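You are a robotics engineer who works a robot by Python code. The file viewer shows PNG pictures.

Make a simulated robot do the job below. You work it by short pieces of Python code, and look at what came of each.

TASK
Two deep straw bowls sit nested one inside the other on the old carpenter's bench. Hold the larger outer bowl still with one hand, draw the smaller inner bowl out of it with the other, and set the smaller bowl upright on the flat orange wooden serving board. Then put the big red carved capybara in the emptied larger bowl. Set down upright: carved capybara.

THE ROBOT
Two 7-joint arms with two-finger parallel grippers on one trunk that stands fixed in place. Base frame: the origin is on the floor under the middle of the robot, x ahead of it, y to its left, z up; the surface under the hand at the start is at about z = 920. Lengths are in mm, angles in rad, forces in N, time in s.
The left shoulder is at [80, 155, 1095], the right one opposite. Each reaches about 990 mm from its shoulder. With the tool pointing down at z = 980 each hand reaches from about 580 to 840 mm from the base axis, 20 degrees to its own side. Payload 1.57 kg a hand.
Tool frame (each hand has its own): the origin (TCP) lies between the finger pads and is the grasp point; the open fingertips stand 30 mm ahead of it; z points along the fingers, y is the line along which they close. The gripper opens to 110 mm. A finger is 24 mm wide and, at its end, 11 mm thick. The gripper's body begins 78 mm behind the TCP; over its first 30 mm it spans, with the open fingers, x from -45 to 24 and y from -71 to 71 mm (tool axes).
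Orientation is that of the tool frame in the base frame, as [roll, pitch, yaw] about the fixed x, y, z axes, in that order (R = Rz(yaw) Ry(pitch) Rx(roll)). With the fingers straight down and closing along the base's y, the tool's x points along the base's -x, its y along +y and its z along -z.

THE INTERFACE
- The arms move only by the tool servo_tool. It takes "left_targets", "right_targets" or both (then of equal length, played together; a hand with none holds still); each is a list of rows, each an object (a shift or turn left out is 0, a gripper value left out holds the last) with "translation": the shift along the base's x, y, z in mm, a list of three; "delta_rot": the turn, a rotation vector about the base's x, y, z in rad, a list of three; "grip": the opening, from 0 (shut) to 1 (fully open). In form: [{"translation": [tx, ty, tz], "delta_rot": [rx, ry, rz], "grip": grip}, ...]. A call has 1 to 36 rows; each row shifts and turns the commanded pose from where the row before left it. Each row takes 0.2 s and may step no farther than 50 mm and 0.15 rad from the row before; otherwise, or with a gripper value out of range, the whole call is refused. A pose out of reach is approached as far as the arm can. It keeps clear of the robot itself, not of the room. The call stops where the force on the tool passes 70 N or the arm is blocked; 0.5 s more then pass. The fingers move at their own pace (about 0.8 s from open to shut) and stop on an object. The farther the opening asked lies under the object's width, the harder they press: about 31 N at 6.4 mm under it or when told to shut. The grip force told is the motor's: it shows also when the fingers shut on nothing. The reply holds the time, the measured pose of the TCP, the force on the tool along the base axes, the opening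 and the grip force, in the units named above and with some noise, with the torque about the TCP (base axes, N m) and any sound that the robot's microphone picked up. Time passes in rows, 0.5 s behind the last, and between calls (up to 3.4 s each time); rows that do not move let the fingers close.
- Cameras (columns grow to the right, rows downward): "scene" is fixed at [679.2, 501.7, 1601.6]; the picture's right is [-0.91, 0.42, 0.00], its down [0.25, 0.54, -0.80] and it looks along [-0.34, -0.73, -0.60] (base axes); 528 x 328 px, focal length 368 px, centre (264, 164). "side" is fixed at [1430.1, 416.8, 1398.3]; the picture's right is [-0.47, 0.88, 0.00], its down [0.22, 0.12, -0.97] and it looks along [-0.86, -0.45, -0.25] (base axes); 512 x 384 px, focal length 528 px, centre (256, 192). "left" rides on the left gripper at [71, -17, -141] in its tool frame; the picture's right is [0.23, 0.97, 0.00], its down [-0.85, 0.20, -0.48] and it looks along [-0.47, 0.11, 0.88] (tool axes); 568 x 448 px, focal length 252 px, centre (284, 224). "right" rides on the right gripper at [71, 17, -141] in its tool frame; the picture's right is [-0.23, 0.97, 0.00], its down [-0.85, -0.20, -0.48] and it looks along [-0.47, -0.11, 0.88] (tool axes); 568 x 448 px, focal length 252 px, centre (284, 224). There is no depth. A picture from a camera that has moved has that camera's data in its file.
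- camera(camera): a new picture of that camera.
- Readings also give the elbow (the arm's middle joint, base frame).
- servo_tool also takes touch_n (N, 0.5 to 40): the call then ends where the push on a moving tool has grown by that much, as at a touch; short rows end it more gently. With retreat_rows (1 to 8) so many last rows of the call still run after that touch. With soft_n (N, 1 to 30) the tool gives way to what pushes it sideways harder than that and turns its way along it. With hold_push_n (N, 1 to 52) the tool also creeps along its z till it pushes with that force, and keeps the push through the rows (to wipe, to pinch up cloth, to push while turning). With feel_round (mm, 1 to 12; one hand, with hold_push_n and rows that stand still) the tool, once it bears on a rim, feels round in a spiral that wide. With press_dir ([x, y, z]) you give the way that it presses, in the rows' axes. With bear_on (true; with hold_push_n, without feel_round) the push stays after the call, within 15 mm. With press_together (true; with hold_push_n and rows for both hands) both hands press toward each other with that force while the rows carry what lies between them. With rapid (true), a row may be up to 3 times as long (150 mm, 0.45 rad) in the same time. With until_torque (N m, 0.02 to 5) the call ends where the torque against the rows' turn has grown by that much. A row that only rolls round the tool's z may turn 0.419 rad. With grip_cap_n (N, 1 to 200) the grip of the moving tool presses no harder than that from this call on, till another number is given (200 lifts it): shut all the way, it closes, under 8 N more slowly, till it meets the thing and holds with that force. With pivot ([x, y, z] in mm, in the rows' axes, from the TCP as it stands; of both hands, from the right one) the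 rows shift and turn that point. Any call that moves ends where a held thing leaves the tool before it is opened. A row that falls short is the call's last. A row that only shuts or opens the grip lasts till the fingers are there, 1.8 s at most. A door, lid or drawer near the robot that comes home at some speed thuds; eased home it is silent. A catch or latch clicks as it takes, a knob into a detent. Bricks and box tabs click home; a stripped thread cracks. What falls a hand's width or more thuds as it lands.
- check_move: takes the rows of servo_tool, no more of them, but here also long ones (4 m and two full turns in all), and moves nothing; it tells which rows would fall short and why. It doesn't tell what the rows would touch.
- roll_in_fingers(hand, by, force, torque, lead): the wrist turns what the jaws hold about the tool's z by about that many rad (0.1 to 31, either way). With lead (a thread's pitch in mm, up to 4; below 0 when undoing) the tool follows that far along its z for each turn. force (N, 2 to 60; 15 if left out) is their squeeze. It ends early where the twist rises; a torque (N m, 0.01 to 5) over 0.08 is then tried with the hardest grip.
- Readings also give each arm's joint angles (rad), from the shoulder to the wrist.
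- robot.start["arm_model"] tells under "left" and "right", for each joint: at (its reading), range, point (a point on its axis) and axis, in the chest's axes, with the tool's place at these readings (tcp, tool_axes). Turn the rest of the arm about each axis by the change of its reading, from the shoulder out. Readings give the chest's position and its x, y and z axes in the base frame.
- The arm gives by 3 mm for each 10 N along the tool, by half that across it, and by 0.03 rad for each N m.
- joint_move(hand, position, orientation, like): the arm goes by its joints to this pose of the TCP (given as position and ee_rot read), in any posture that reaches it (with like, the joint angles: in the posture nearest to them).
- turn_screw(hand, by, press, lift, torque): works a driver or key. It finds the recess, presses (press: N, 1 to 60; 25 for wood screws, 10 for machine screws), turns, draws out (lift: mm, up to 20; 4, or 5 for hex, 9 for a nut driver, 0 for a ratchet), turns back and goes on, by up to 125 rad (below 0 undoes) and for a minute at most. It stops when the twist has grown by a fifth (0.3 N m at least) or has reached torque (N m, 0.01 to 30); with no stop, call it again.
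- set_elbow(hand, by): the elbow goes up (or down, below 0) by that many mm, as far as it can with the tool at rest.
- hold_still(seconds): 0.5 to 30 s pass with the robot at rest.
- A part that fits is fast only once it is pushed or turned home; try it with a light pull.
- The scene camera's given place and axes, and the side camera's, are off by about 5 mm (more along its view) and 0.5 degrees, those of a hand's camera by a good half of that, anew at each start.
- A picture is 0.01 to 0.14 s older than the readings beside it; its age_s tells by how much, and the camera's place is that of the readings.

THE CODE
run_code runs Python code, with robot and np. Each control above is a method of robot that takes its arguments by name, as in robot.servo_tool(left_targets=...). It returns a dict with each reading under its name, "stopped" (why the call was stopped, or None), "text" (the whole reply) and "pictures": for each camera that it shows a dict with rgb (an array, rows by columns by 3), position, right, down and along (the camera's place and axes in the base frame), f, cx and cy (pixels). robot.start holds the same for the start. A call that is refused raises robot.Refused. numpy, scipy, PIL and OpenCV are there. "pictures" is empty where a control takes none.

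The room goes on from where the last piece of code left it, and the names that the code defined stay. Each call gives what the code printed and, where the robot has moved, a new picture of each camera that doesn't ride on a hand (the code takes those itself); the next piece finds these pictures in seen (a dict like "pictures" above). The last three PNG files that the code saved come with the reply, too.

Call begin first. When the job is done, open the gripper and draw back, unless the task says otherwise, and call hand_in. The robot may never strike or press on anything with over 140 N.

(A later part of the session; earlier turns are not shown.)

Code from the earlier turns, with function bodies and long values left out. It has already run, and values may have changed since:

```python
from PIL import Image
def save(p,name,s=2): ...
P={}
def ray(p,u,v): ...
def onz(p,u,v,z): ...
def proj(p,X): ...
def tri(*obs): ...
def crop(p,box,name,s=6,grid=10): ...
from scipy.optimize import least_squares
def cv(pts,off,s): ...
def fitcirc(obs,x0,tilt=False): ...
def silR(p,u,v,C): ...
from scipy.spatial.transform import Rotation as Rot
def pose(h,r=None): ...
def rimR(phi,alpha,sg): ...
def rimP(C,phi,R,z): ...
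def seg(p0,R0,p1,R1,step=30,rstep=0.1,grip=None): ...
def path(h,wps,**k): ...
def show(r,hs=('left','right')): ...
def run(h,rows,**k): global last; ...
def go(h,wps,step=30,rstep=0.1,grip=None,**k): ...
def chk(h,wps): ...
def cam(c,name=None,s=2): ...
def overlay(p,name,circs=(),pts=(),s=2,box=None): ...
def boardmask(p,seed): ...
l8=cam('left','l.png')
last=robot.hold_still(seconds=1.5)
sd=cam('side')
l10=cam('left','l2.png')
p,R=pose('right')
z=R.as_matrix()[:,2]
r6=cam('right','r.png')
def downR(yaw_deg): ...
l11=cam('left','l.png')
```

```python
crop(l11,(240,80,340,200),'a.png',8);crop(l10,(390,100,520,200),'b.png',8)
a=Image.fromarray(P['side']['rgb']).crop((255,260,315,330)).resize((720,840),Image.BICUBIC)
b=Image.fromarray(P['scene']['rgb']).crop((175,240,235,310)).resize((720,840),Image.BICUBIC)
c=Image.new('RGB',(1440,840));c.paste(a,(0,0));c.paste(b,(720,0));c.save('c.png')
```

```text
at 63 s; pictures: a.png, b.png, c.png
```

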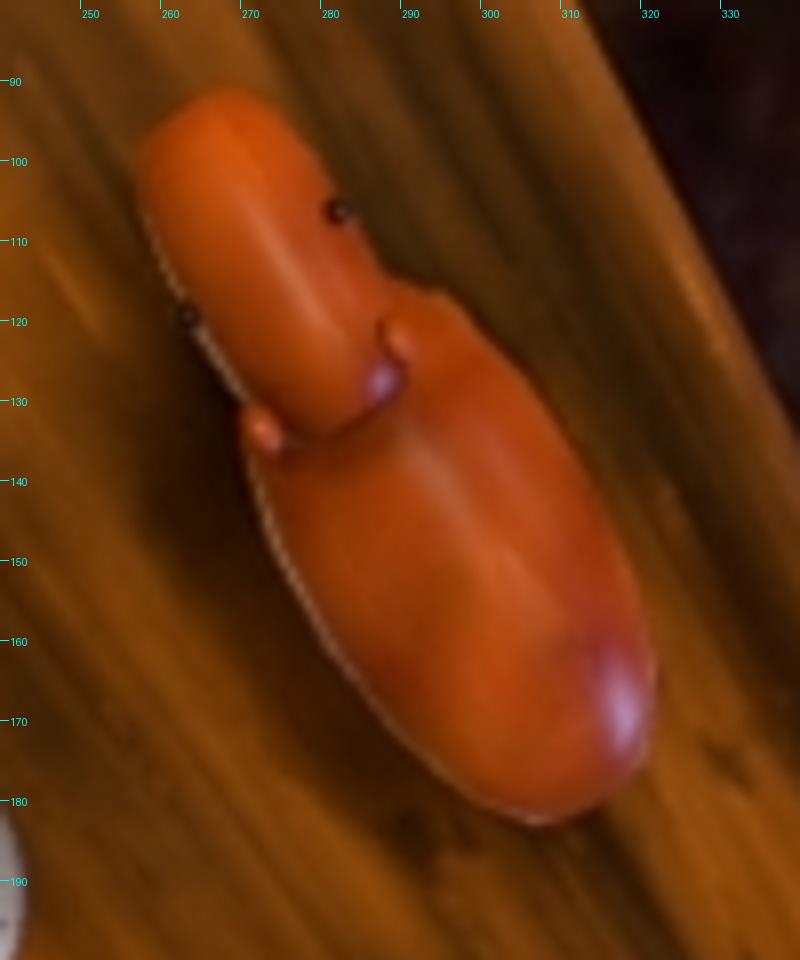

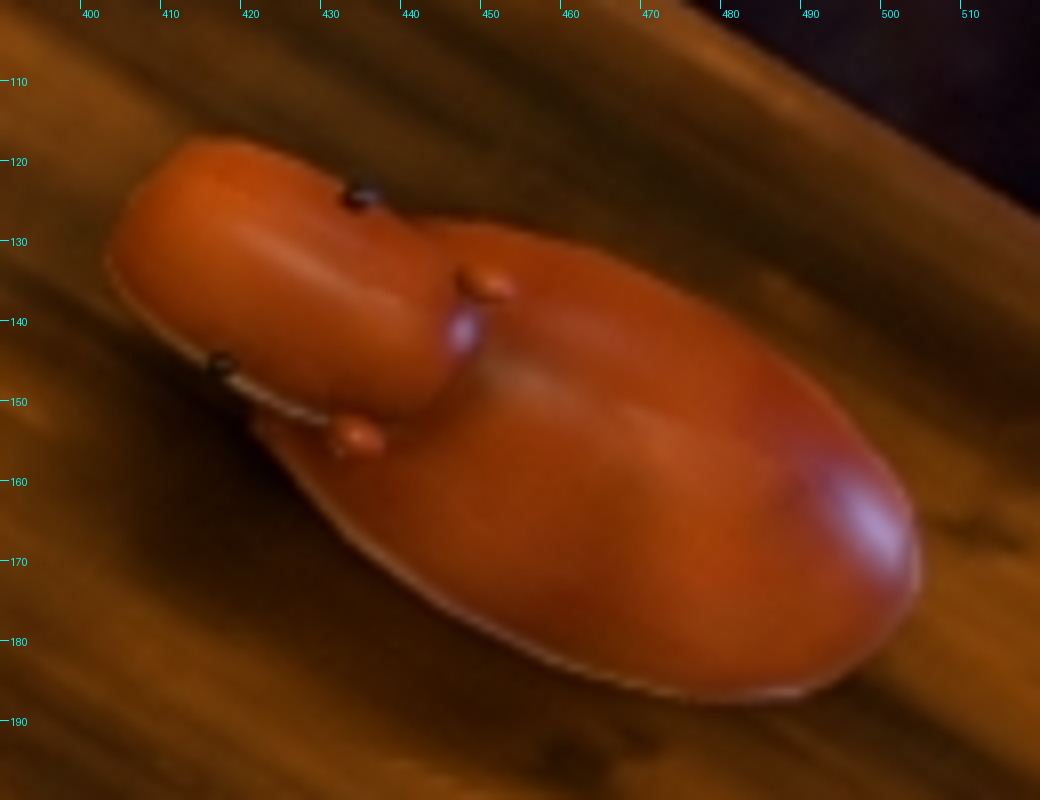

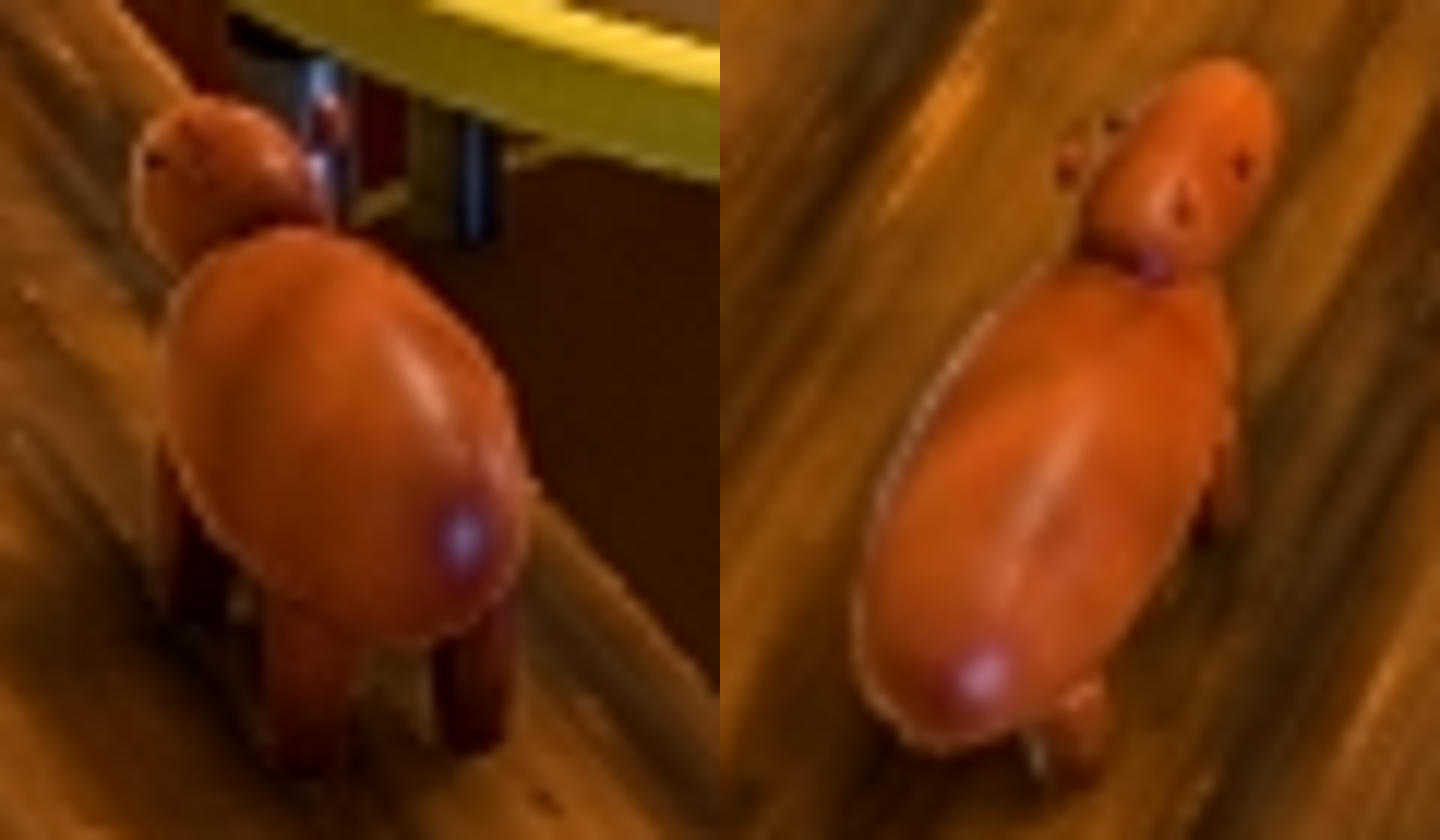

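```python
obs=[(l11,cv([(246,470),(275,560),(330,655),(400,735),(470,800),(540,826),(610,802),(650,745),(656,670),(630,560),(585,460),(525,375),(450,295)],(240,80),8)),
(l10,cv([(265,450),(345,540),(450,615),(570,670),(700,702),(800,698),(880,650),(922,575),(905,490),(830,390),(720,305),(600,248),(480,220)],(390,100),8)),
(P['side'],cv([(172,300),(160,380),(185,490),(400,648),(505,585),(532,500),(500,380),(430,295),(320,230),(230,245)],(255,260),12)),
(P['scene'],cv([(1020-720,290),(930-720,395),(875-720,510),(853-720,620),(875-720,715),(950-720,755),(1080-720,690),(1160-720,575),(1215-720,450),(1232-720,350)],(175,240),12))]
def resE(x):
    c=x[:3];Rm=Rot.from_euler('ZY',[x[6],x[7]]).as_matrix();A=np.diag(1/x[3:6])@Rm.T;out=[]
    for p,uv in obs:
        for u,v in uv:
            o,d=ray(p,u,v);o=A@(o-c);d=A@d;d/=np.linalg.norm(d)
            out.append((np.linalg.norm(np.cross(o,d))-1)*28)
    return np.array(out)
s=least_squares(resE,[590,25,970,55,28,28,0.75,0]);E=s.x;print(E,np.degrees(E[6:]),np.sqrt((s.fun**2).mean()))
def t3(a,b,c=None):
    o=[(l11,*cv([a],(240,80),8)[0]),(l10,*cv([b],(390,100),8)[0])]
    if c: o.append((l8,c[0]/2,c[1]/2))
    return tri(*o)
print('eyeL',t3((338,210),(358,196),(1056,298)),'eyeR',t3((188,317),(220,366),(991,360)))
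print('earL',t3((397,338),(487,283),(1118,336)),'earR',t3((263,428),(357,437),(1052,393)))
print('feet',[onz(P['side'],*a,918) for a in cv([(305,765),(470,742),(198,610)],(255,260),12)])
print('outer floor centre',tri((r6,368,135.5),(l10,55.5,10),(P['scene'],140+590/5,70+305/5)))
```

```text
[597.649  36.638 962.195  50.997  25.883  26.008   0.803  -0.04 ] [45.986 -2.303] 2.40512038026243
eyeL (array([547.399,   6.782, 996.996]), [1.4, 2.3, 1.1]) eyeR (array([565.101, -10.653, 996.803]), [1.4, 2.0, 1.1])
earL (array([ 560.49 ,   18.032, 1007.169]), [1.5, 2.4, 1.1]) earR (array([ 576.215,    2.589, 1007.104]), [1.4, 2.4, 1.1])
feet [array([627.2  ,  42.341, 918.   ]), array([608.613,  61.88 , 918.   ]), array([589.102,   5.105, 918.   ])]
outer floor centre (array([ 241.289, -489.296,  930.035]), [4.2, 4.0, 1.5])
at 63 s; pictures: none, as the robot has not moved
```

```python
RC=downR(45.5);gC=np.array([595,34,965.])
go('left',[([*gC[:2],1075],RC)],step=20,rstep=0.09,grip=0.8)
print(last['left_joint angles'])
l12=cam('left');overlay(l12,'l.png',[],[E[:3],gC],s=3,box=(140,60,440,300))
for yw in (45.5,0,-30):
    chk('left',[([595,34,1160],RC),([243,-490,1160],downR(yw)),([243,-490,975],downR(yw))])
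```

```text
t 64.8 stopped None
  left [595.5, 34.0, 1075.3] [-3.138, 0.001, -2.344] F [-0.2, -0.1, 0.2] T [-0.03, 0.01, 0.0] w 87.7 0.2 elb [275.4, 130.4, 1437.9]
  > left joints allow a turn about the tool's z of: [4.887, -2.793]
[-0.415, 0.469, -0.175, 1.599, -0.084, 1.115, 1.094]
left every row is in reach
left every row is in reach
left every row is in reach
at 65 s; pictures: scene, side, l.png
```

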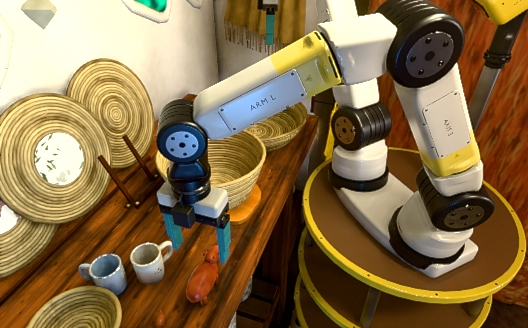

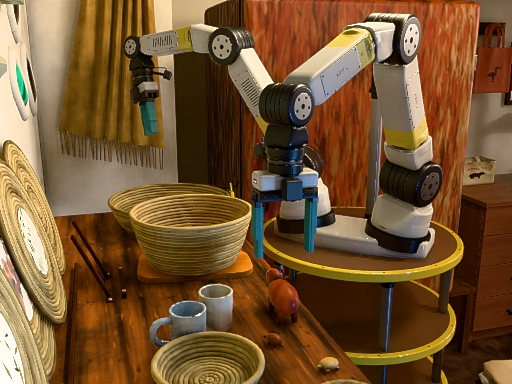

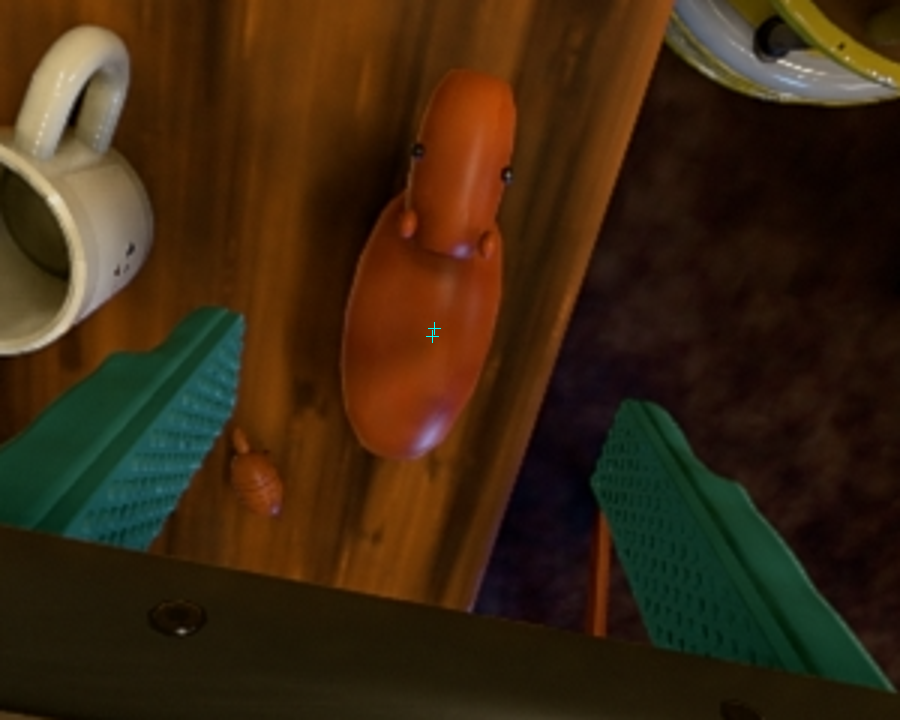

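```python
yC=RC.as_matrix()[:,1]
gC=gC-2.5*yC
go('left',[([*gC[:2],1010],RC)],step=12)
l13=cam('left');p,R=pose('left');w_=last['left_gripper_width']/2
overlay(l13,'l.png',[],[gC,p+R.apply([12,-w_,30]),p+R.apply([12,w_,30]),p+R.apply([-12,-w_,30]),p+R.apply([-12,w_,30])],s=4,box=(160,50,420,290))
```

```text
t 66.4 stopped None
  left [596.8, 33.9, 1008.7] [-3.141, -0.001, -2.344] F [-0.3, -0.2, -0.1] T [0.03, -0.01, 0.0] w 87.7 0.2 elb [299.7, 121.9, 1421.7]
  > left joints allow a turn about the tool's z of: [4.887, -2.793]
at 66 s; pictures: scene, side, l.png
```

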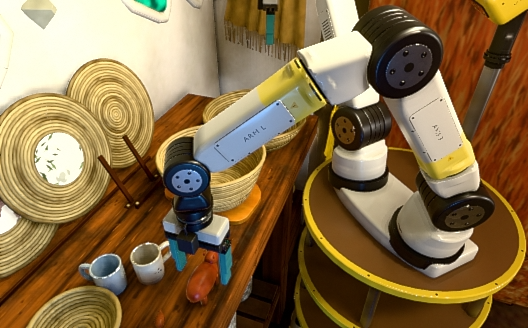

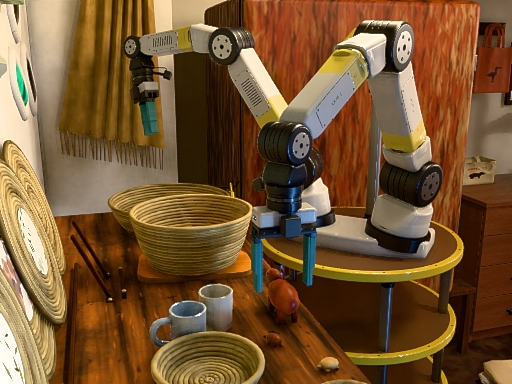

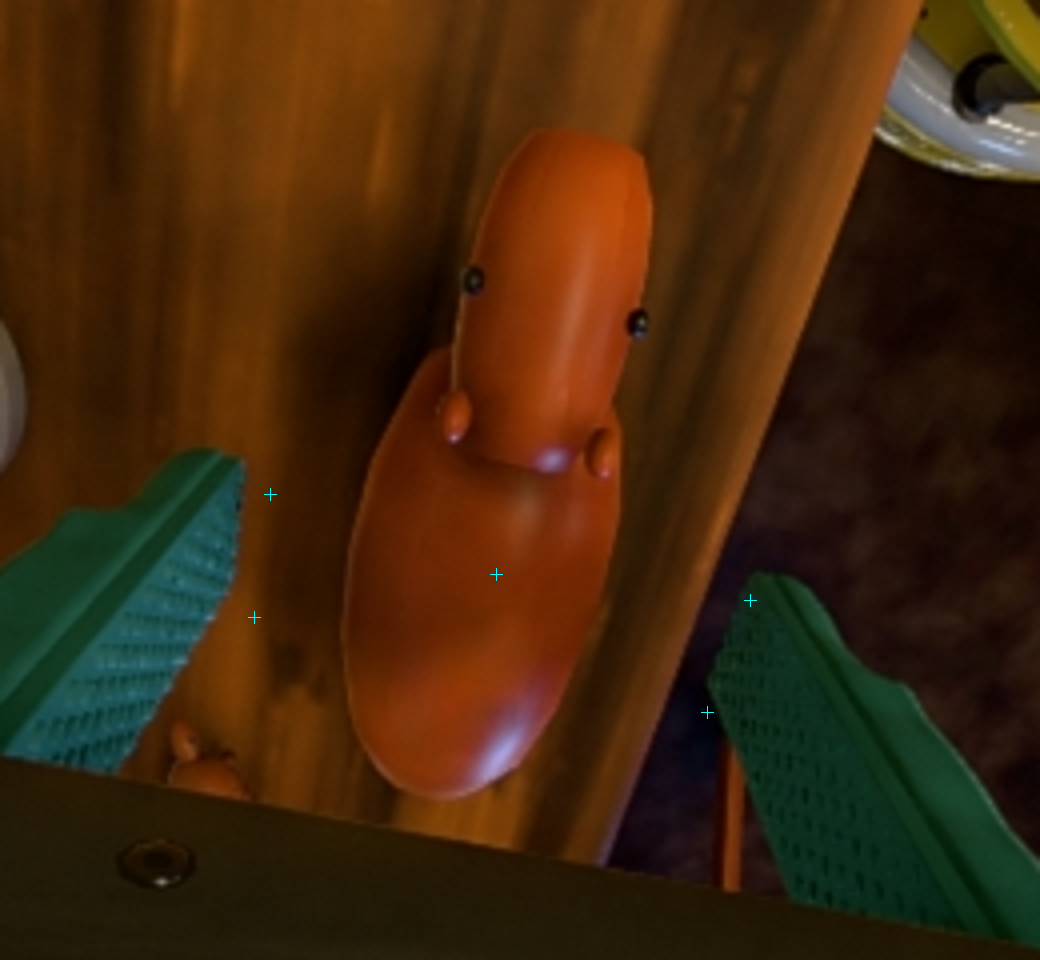

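```python
go('left',[(gC,RC)],step=9,touch_n=6)
l14=cam('left')
run('left',[{'grip':0.0},{},{},{}],grip_cap_n=22)
pG,RG=pose('left')
l15=cam('left')
run('left',[{'translation':[0,0,5]} for _ in range(5)]+[{}]*4)
l16=cam('left');sd=cam('side')
a=np.concatenate([q['rgb'][20:290,180:400] for q in (l14,l15,l16)],1)
Image.fromarray(a).resize((a.shape[1]*2,a.shape[0]*2),Image.BICUBIC).save('a.png')
crop(sd,(230,220,340,340),'b.png',7)
```

```text
t 68.5 stopped None
  left [597.2, 30.9, 966.3] [-3.141, -0.001, -2.344] F [0.4, 0.2, -0.6] T [-0.03, 0.0, 0.02] w 87.7 0.0 elb [315.2, 116.2, 1410.4]
  > left joints allow a turn about the tool's z of: [4.887, -2.793]
t 71.1 stopped None
  left [597.3, 30.7, 966.8] [3.139, 0.004, -2.351] F [0.1, 1.1, -0.5] T [-0.05, -0.02, 0.01] w 48.9 19.6 elb [315.2, 116.2, 1410.4]
  > left joints allow a turn about the tool's z of: [4.887, -2.793]
t 73.0 stopped None
  left [597.1, 32.1, 991.7] [3.139, 0.004, -2.351] F [-0.2, 0.2, -1.0] T [0.0, 0.01, 0.0] w 48.9 20.2 elb [303.8, 119.5, 1415.0]
  > left joints allow a turn about the tool's z of: [4.887, -2.793]
at 73 s; pictures: scene, side, a.png, b.png
```

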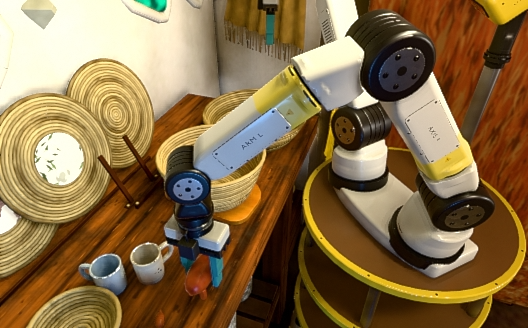

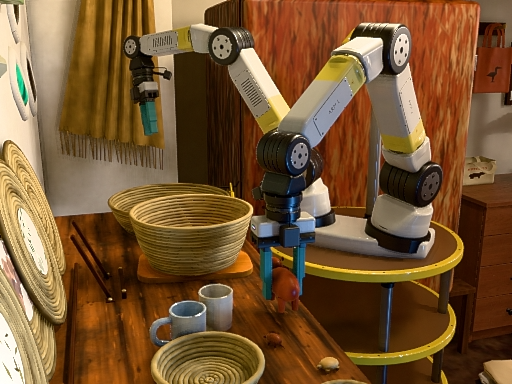

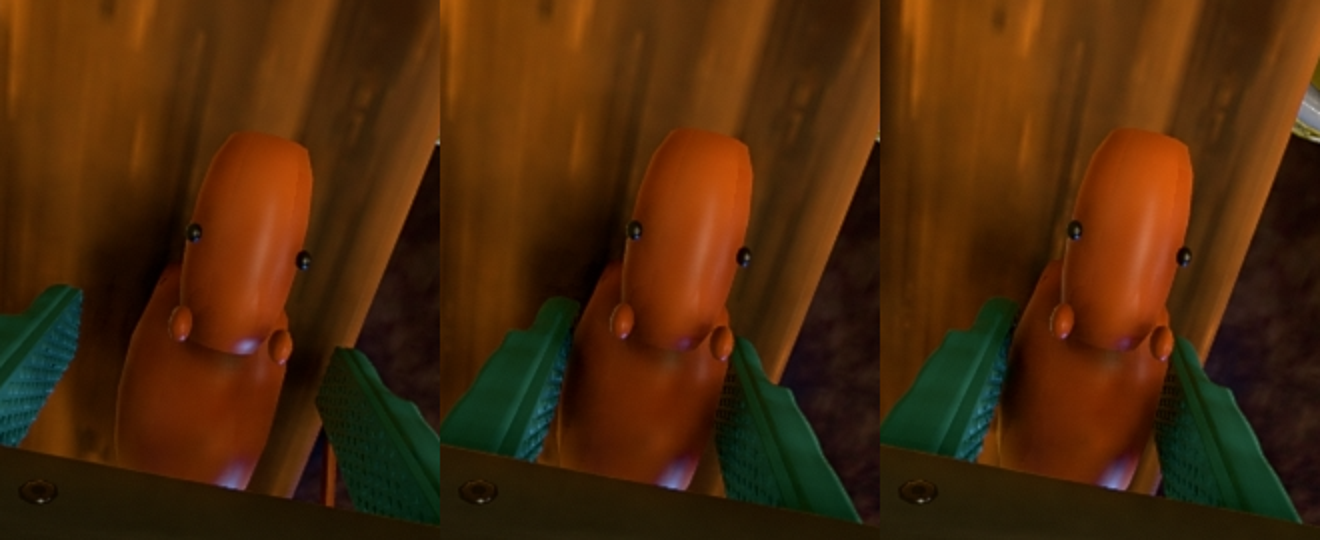

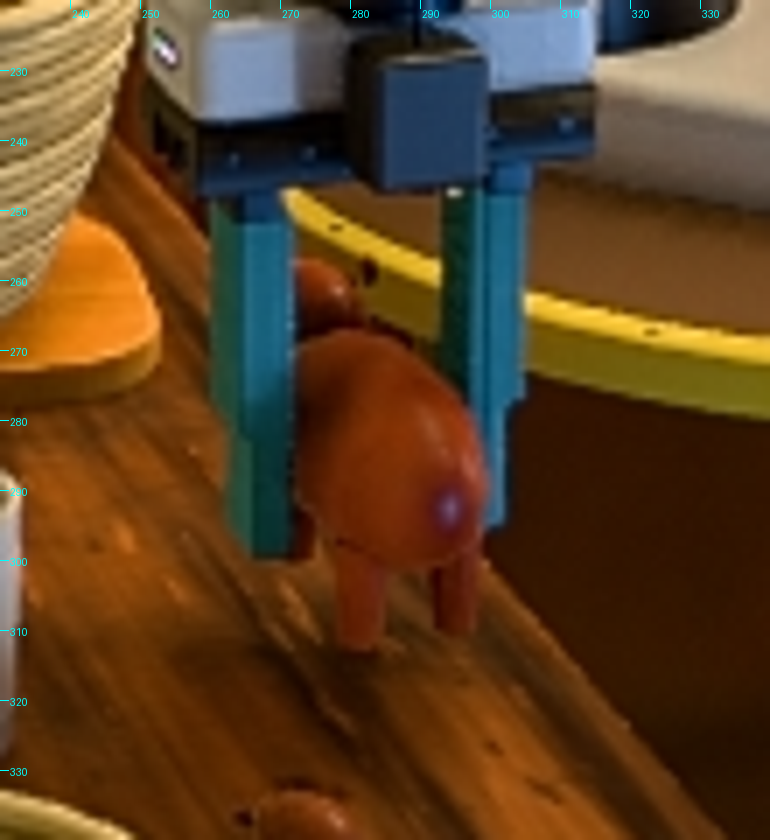

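```python
print('wardrobe base',[onz(r6,u/2,v/2,0) for u,v in [(0,12),(385,65)]])
chk('right',[([30,-620,1235],downR(-30))])
go('right',[([30,-620,1235],downR(-30))],step=20,rstep=0.08)
go('left',[([597,32,1160],None)],step=20)
RP=Rot.from_euler('z',-35,degrees=True)*RG
go('left',[([243,-490,1160],RP)],step=24,rstep=0.08)
l17=cam('left','l.png');r7=cam('right','r.png')
```

```text
wardrobe base [array([-647.316, -917.897,    0.   ]), array([-184.877, -487.804,    0.   ])]
right every row is in reach
t 74.7 stopped None
  right [31.3, -622.0, 1235.7] [-3.138, -0.006, 2.615] F [-0.3, 0.9, 0.8] T [-0.04, -0.02, 0.03] w 39.6 0.1 elb [75.2, -273.5, 1470.2]
  > right joints allow a turn about the tool's z of: [4.189, -1.745]
t 77.0 stopped None
  left [593.2, 32.4, 1158.7] [3.139, 0.004, -2.351] F [0.2, 0.2, -0.7] T [-0.01, 0.0, 0.0] w 48.9 20.5 elb [259.9, 133.0, 1444.1]
  > left joints allow a turn about the tool's z of: [4.363, -2.793]
t 84.3 stopped None
  left [244.7, -490.1, 1157.2] [3.139, 0.004, -2.96] F [0.4, 0.6, -1.3] T [-0.02, 0.02, -0.02] w 48.9 19.8 elb [187.8, -150.4, 1317.3]
  > left joints allow a turn about the tool's z of: [4.712, -0.698]
at 84 s; pictures: scene, side, l.png, r.png
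```

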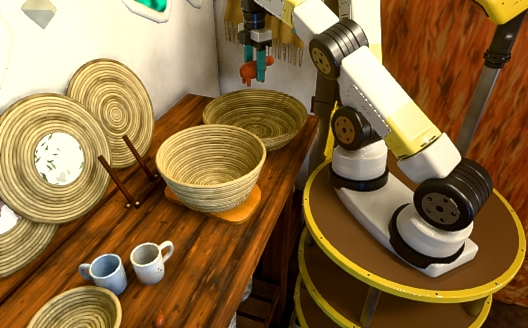

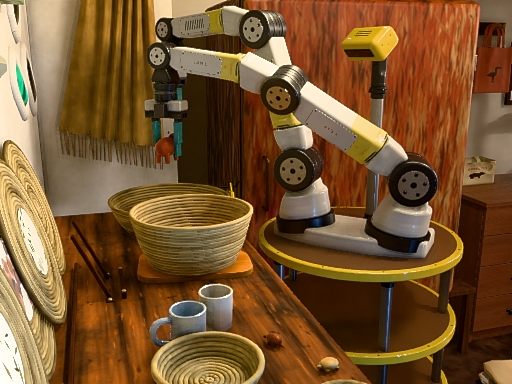

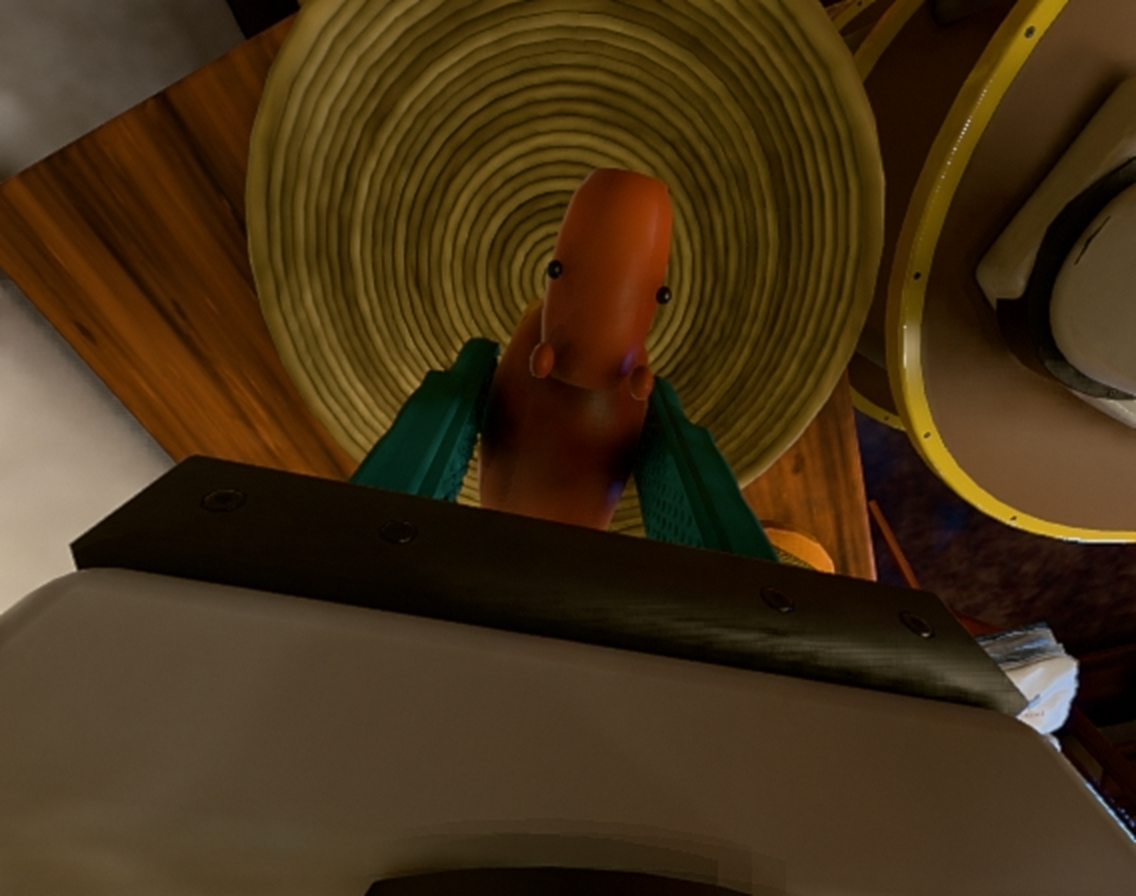

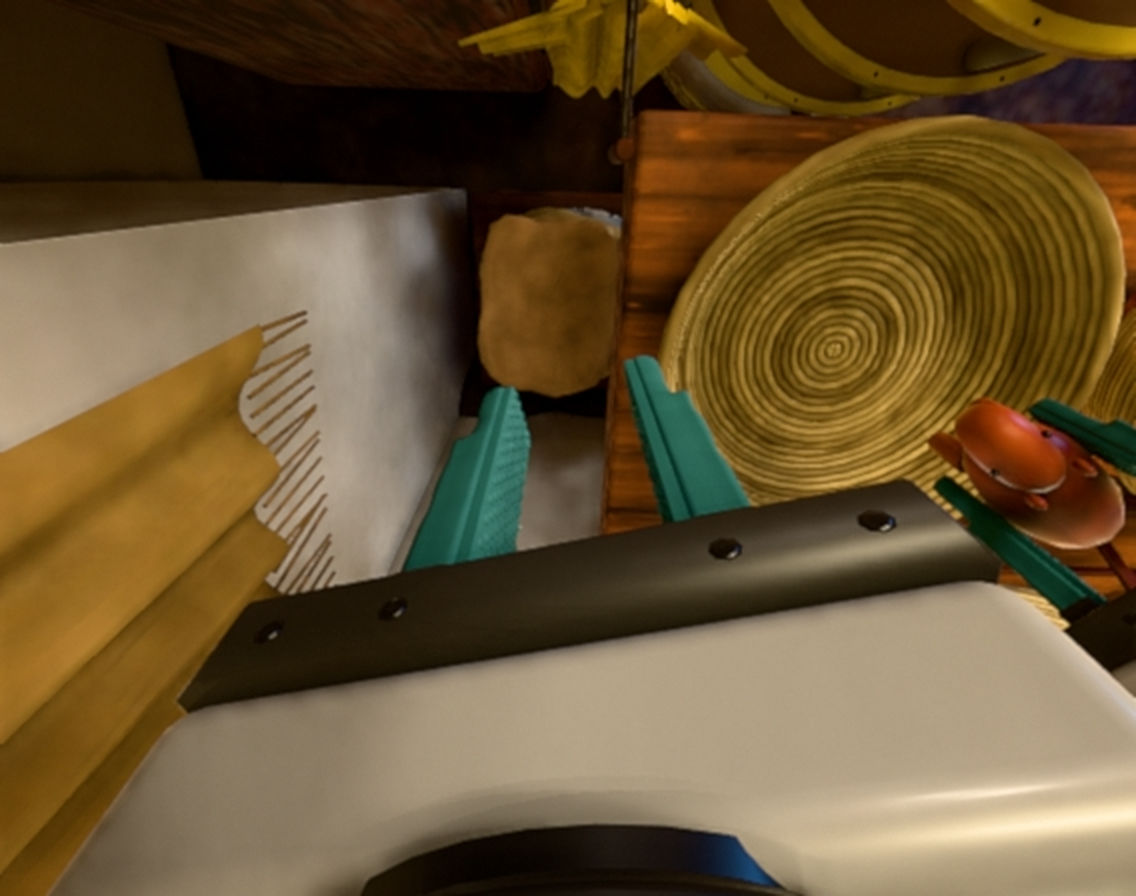

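```python
print('floor',tri((r6,368,135.5),(r7,417.5,174.5),(P['scene'],140+590/5,70+305/5)))
rows=path('left',[([247,-488,1000],None)],step=14)
c=robot.check_move(left_targets=rows+[{'translation':[0,0,-10]}]*3);print(c['text'])
if 'every row is in reach' in c['text']:
    run('left',rows);show(last,('right',))
    l17=cam('left','l.png');r7=cam('right','r.png')
```

```text
floor (array([ 242.581, -491.548,  931.816]), [1.5, 1.7, 3.2])
every row is in reach
t 87.5 stopped None
  left [246.9, -485.9, 1001.2] [3.139, 0.004, -2.96] F [0.7, -0.5, -1.2] T [-0.04, 0.0, -0.02] w 48.9 19.9 elb [221.2, -141.7, 1311.3]
  > left joints allow a turn about the tool's z of: [5.061, -1.396]
t 87.5 stopped None
  right [31.1, -621.6, 1235.9] [-3.141, -0.006, 2.616] F [0.0, -0.6, 0.6] T [0.0, -0.01, -0.03] w 39.6 0.0 elb [77.5, -271.8, 1469.6]
  > left joints allow a turn about the tool's z of: [5.061, -1.396]
at 88 s; pictures: scene, side, l.png, r.png
```

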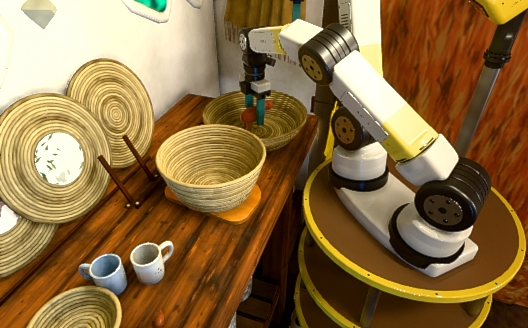

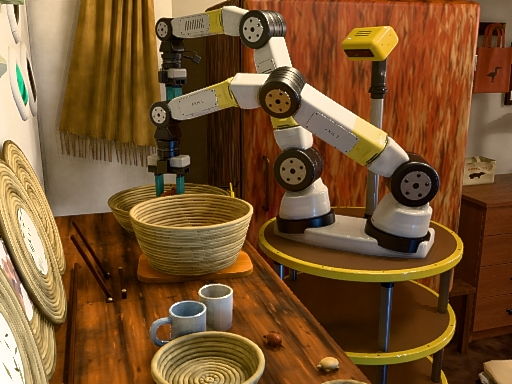

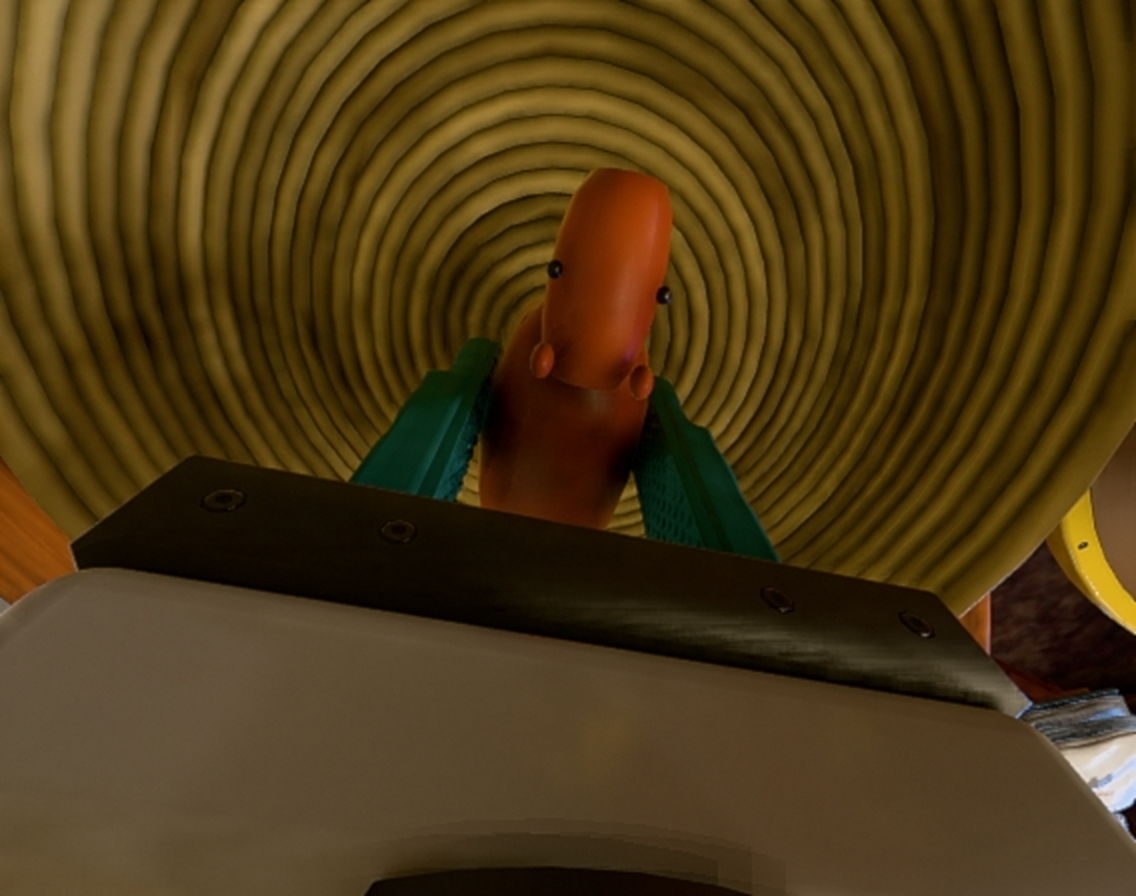

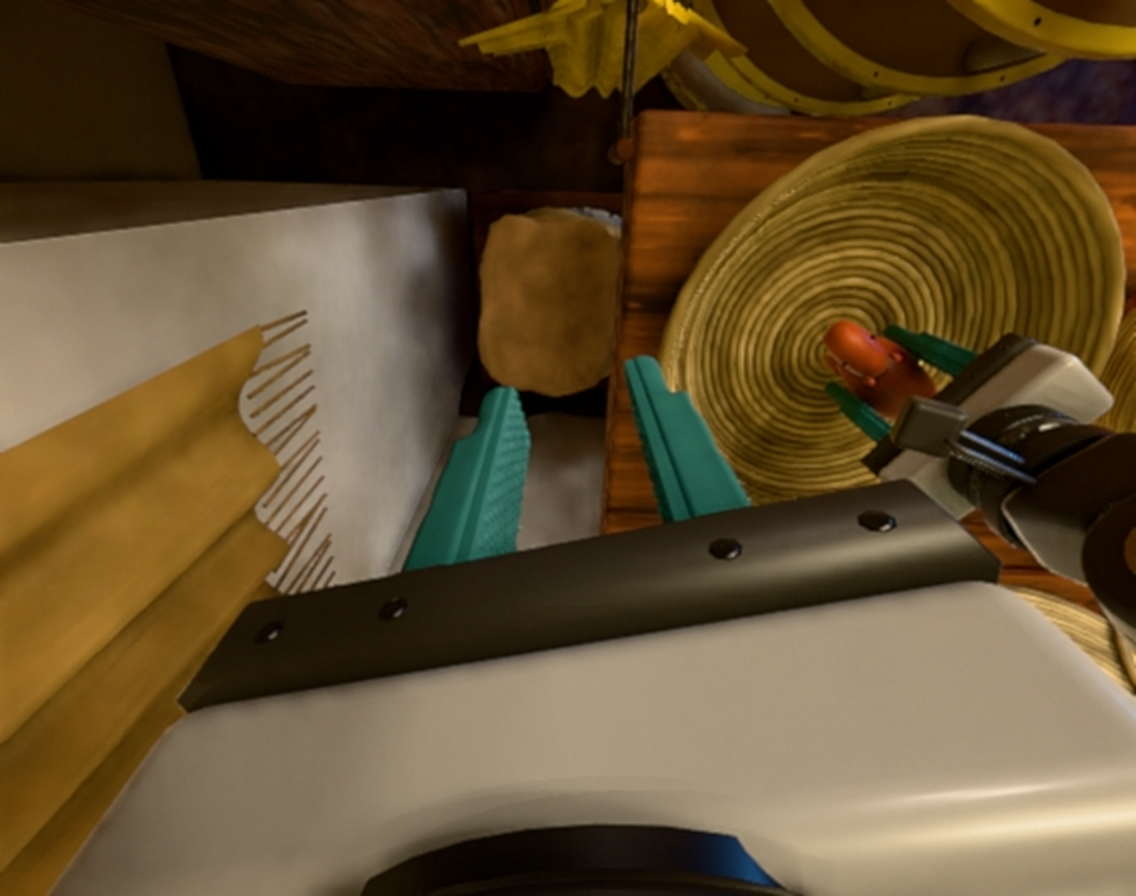

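```python
run('left',[{'translation':[-0.3,-0.6,-4]} for _ in range(4)]+[{'translation':[0,0,-1.2]} for _ in range(16)],touch_n=4)
last=robot.hold_still(seconds=1.5);show(last,('left',))
l18=cam('left','l.png')
```

```text
t 91.4 stopped stopped in row 17 (left hand): the force on the tool changed by as much as was asked; the commanded pose now lies on the row's line, as far along as the tool got
  left [246.5, -489.5, 974.7] [3.139, 0.002, -2.96] F [-0.8, -0.2, -0.1] T [0.01, 0.02, 0.01] w 48.9 20.5 elb [221.9, -145.5, 1302.7]
  > left joints allow a turn about the tool's z of: [5.061, -1.396]
  > stopped in row 17 (left hand): the force on the tool changed by as much as was asked; the commanded pose now lies on the row's line, as far along as the tool got
t 92.9 stopped None
  left [246.8, -489.4, 974.7] [3.139, 0.004, -2.96] F [0.1, -0.3, -1.7] T [0.04, 0.04, 0.0] w 48.9 19.7 elb [221.9, -145.5, 1302.7]
at 93 s; pictures: scene, side, l.png
```

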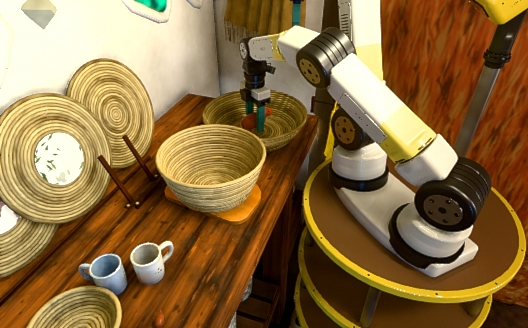

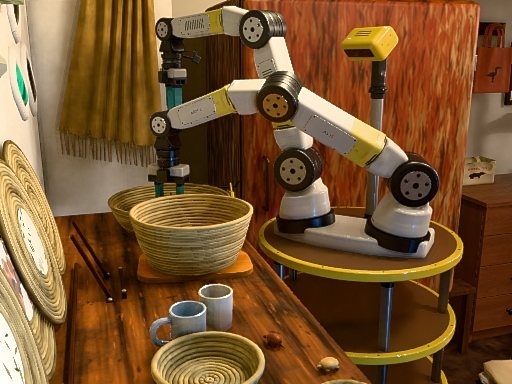

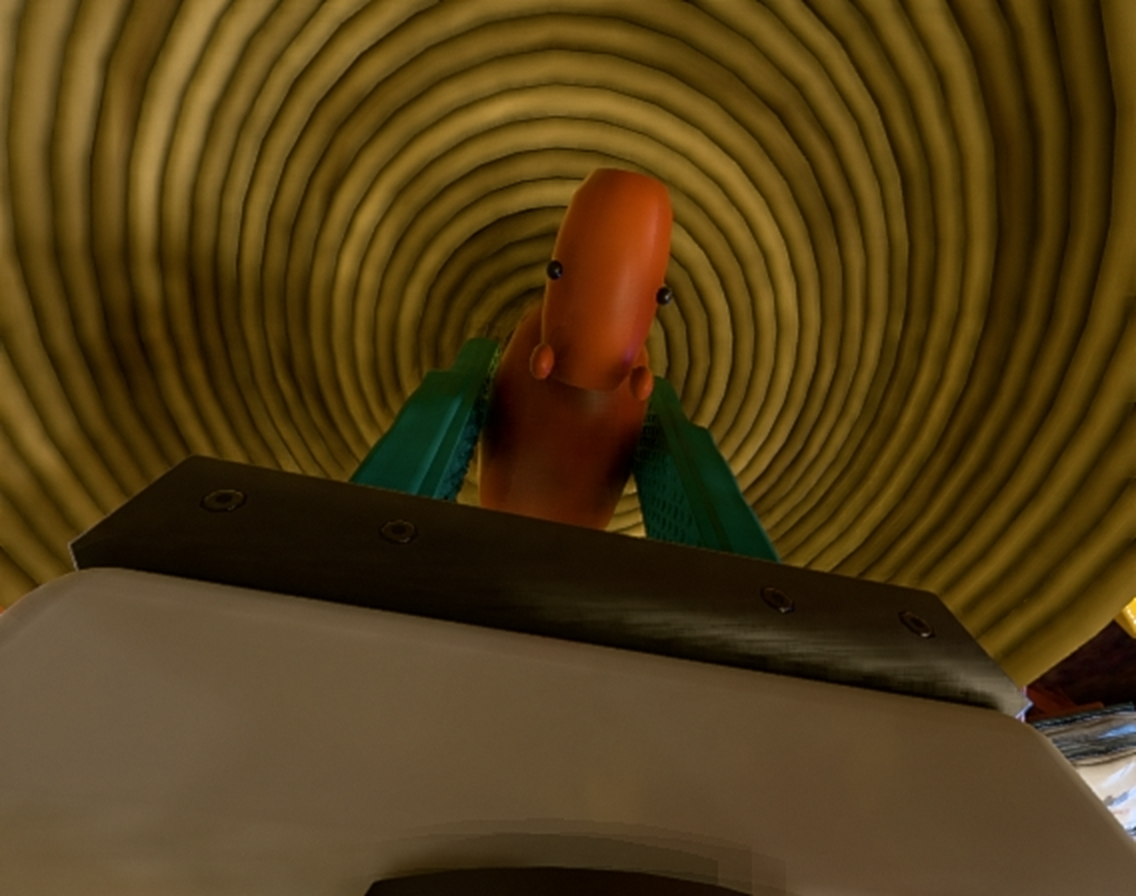

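```python
for i in range(7):
    last=robot.servo_tool(left_targets=[{'translation':[0,0,-0.8]}]+[{}]*6)
    print(last['left_position'],last['left_force'],last['left_ft_torque'],last['stopped'])
    if last['left_force'][2]>0.8: break
l18=cam('left','l.png')
```

```text
[246.6, -489.1, 974.7] [0.8, -1.1, 3.2] [-0.04, -0.06, -0.04] None
at 94 s; pictures: scene, side, l.png
```

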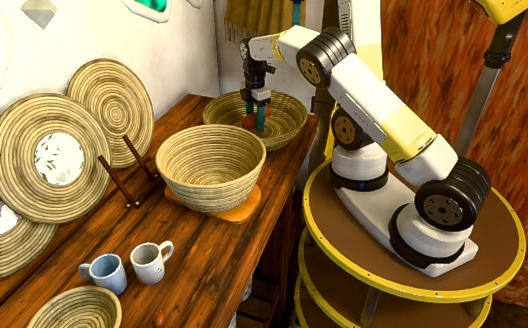

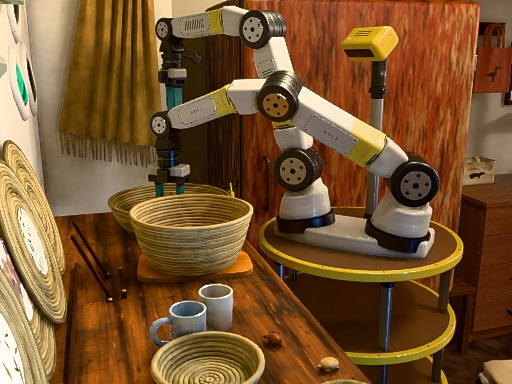

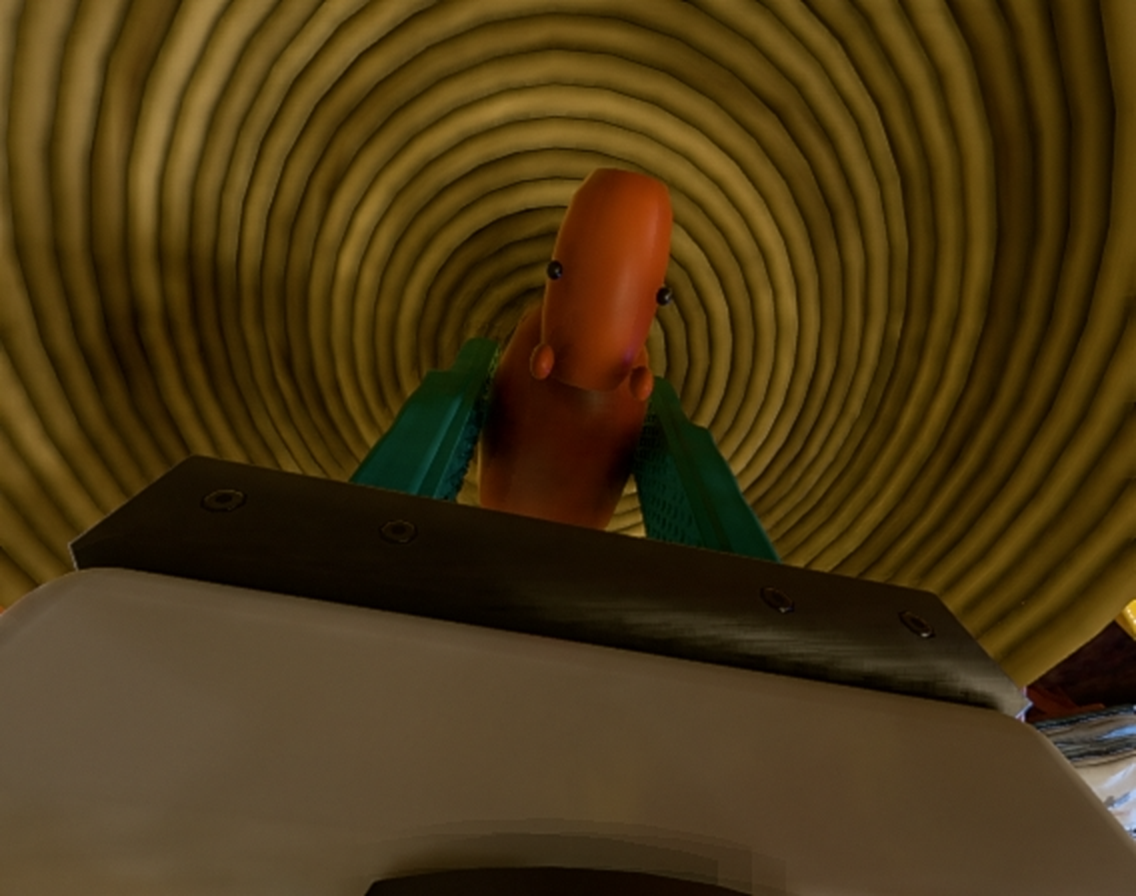

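```python
run('left',[{'grip':0.49},{'grip':0.55},{'grip':0.64},{'grip':0.75},{'grip':0.82},{},{},{}])
l19=cam('left','l.png')
p,R=pose('left')
go('left',[(p+[0,0,70],None)],step=10)
go('left',[([262,-470,1150],None)],step=18)
l20=cam('left','l2.png');r8=cam('right','r.png')
```

```text
t 97.5 stopped None
  left [246.0, -489.5, 974.2] [3.141, 0.004, -2.96] F [0.1, -0.4, 0.6] T [0.02, 0.0, -0.02] w 90.1 0.0 elb [221.5, -146.3, 1309.0]
  > left joints allow a turn about the tool's z of: [5.061, -1.396]
t 99.5 stopped None
  left [247.0, -490.2, 1043.2] [-3.139, 0.005, -2.96] F [0.5, 0.2, 0.6] T [-0.01, 0.01, 0.02] w 90.1 0.0 elb [215.9, -140.6, 1321.4]
  > left joints allow a turn about the tool's z of: [4.887, -1.396]
t 101.3 stopped None
  left [262.5, -469.5, 1149.5] [-3.139, 0.003, -2.96] F [-0.1, -0.1, 0.2] T [-0.03, 0.04, -0.02] w 90.1 0.0 elb [203.8, -124.2, 1342.8]
  > left joints allow a turn about the tool's z of: [4.887, -1.396]
at 101 s; pictures: scene, side, l.png, l2.png, r.png
```

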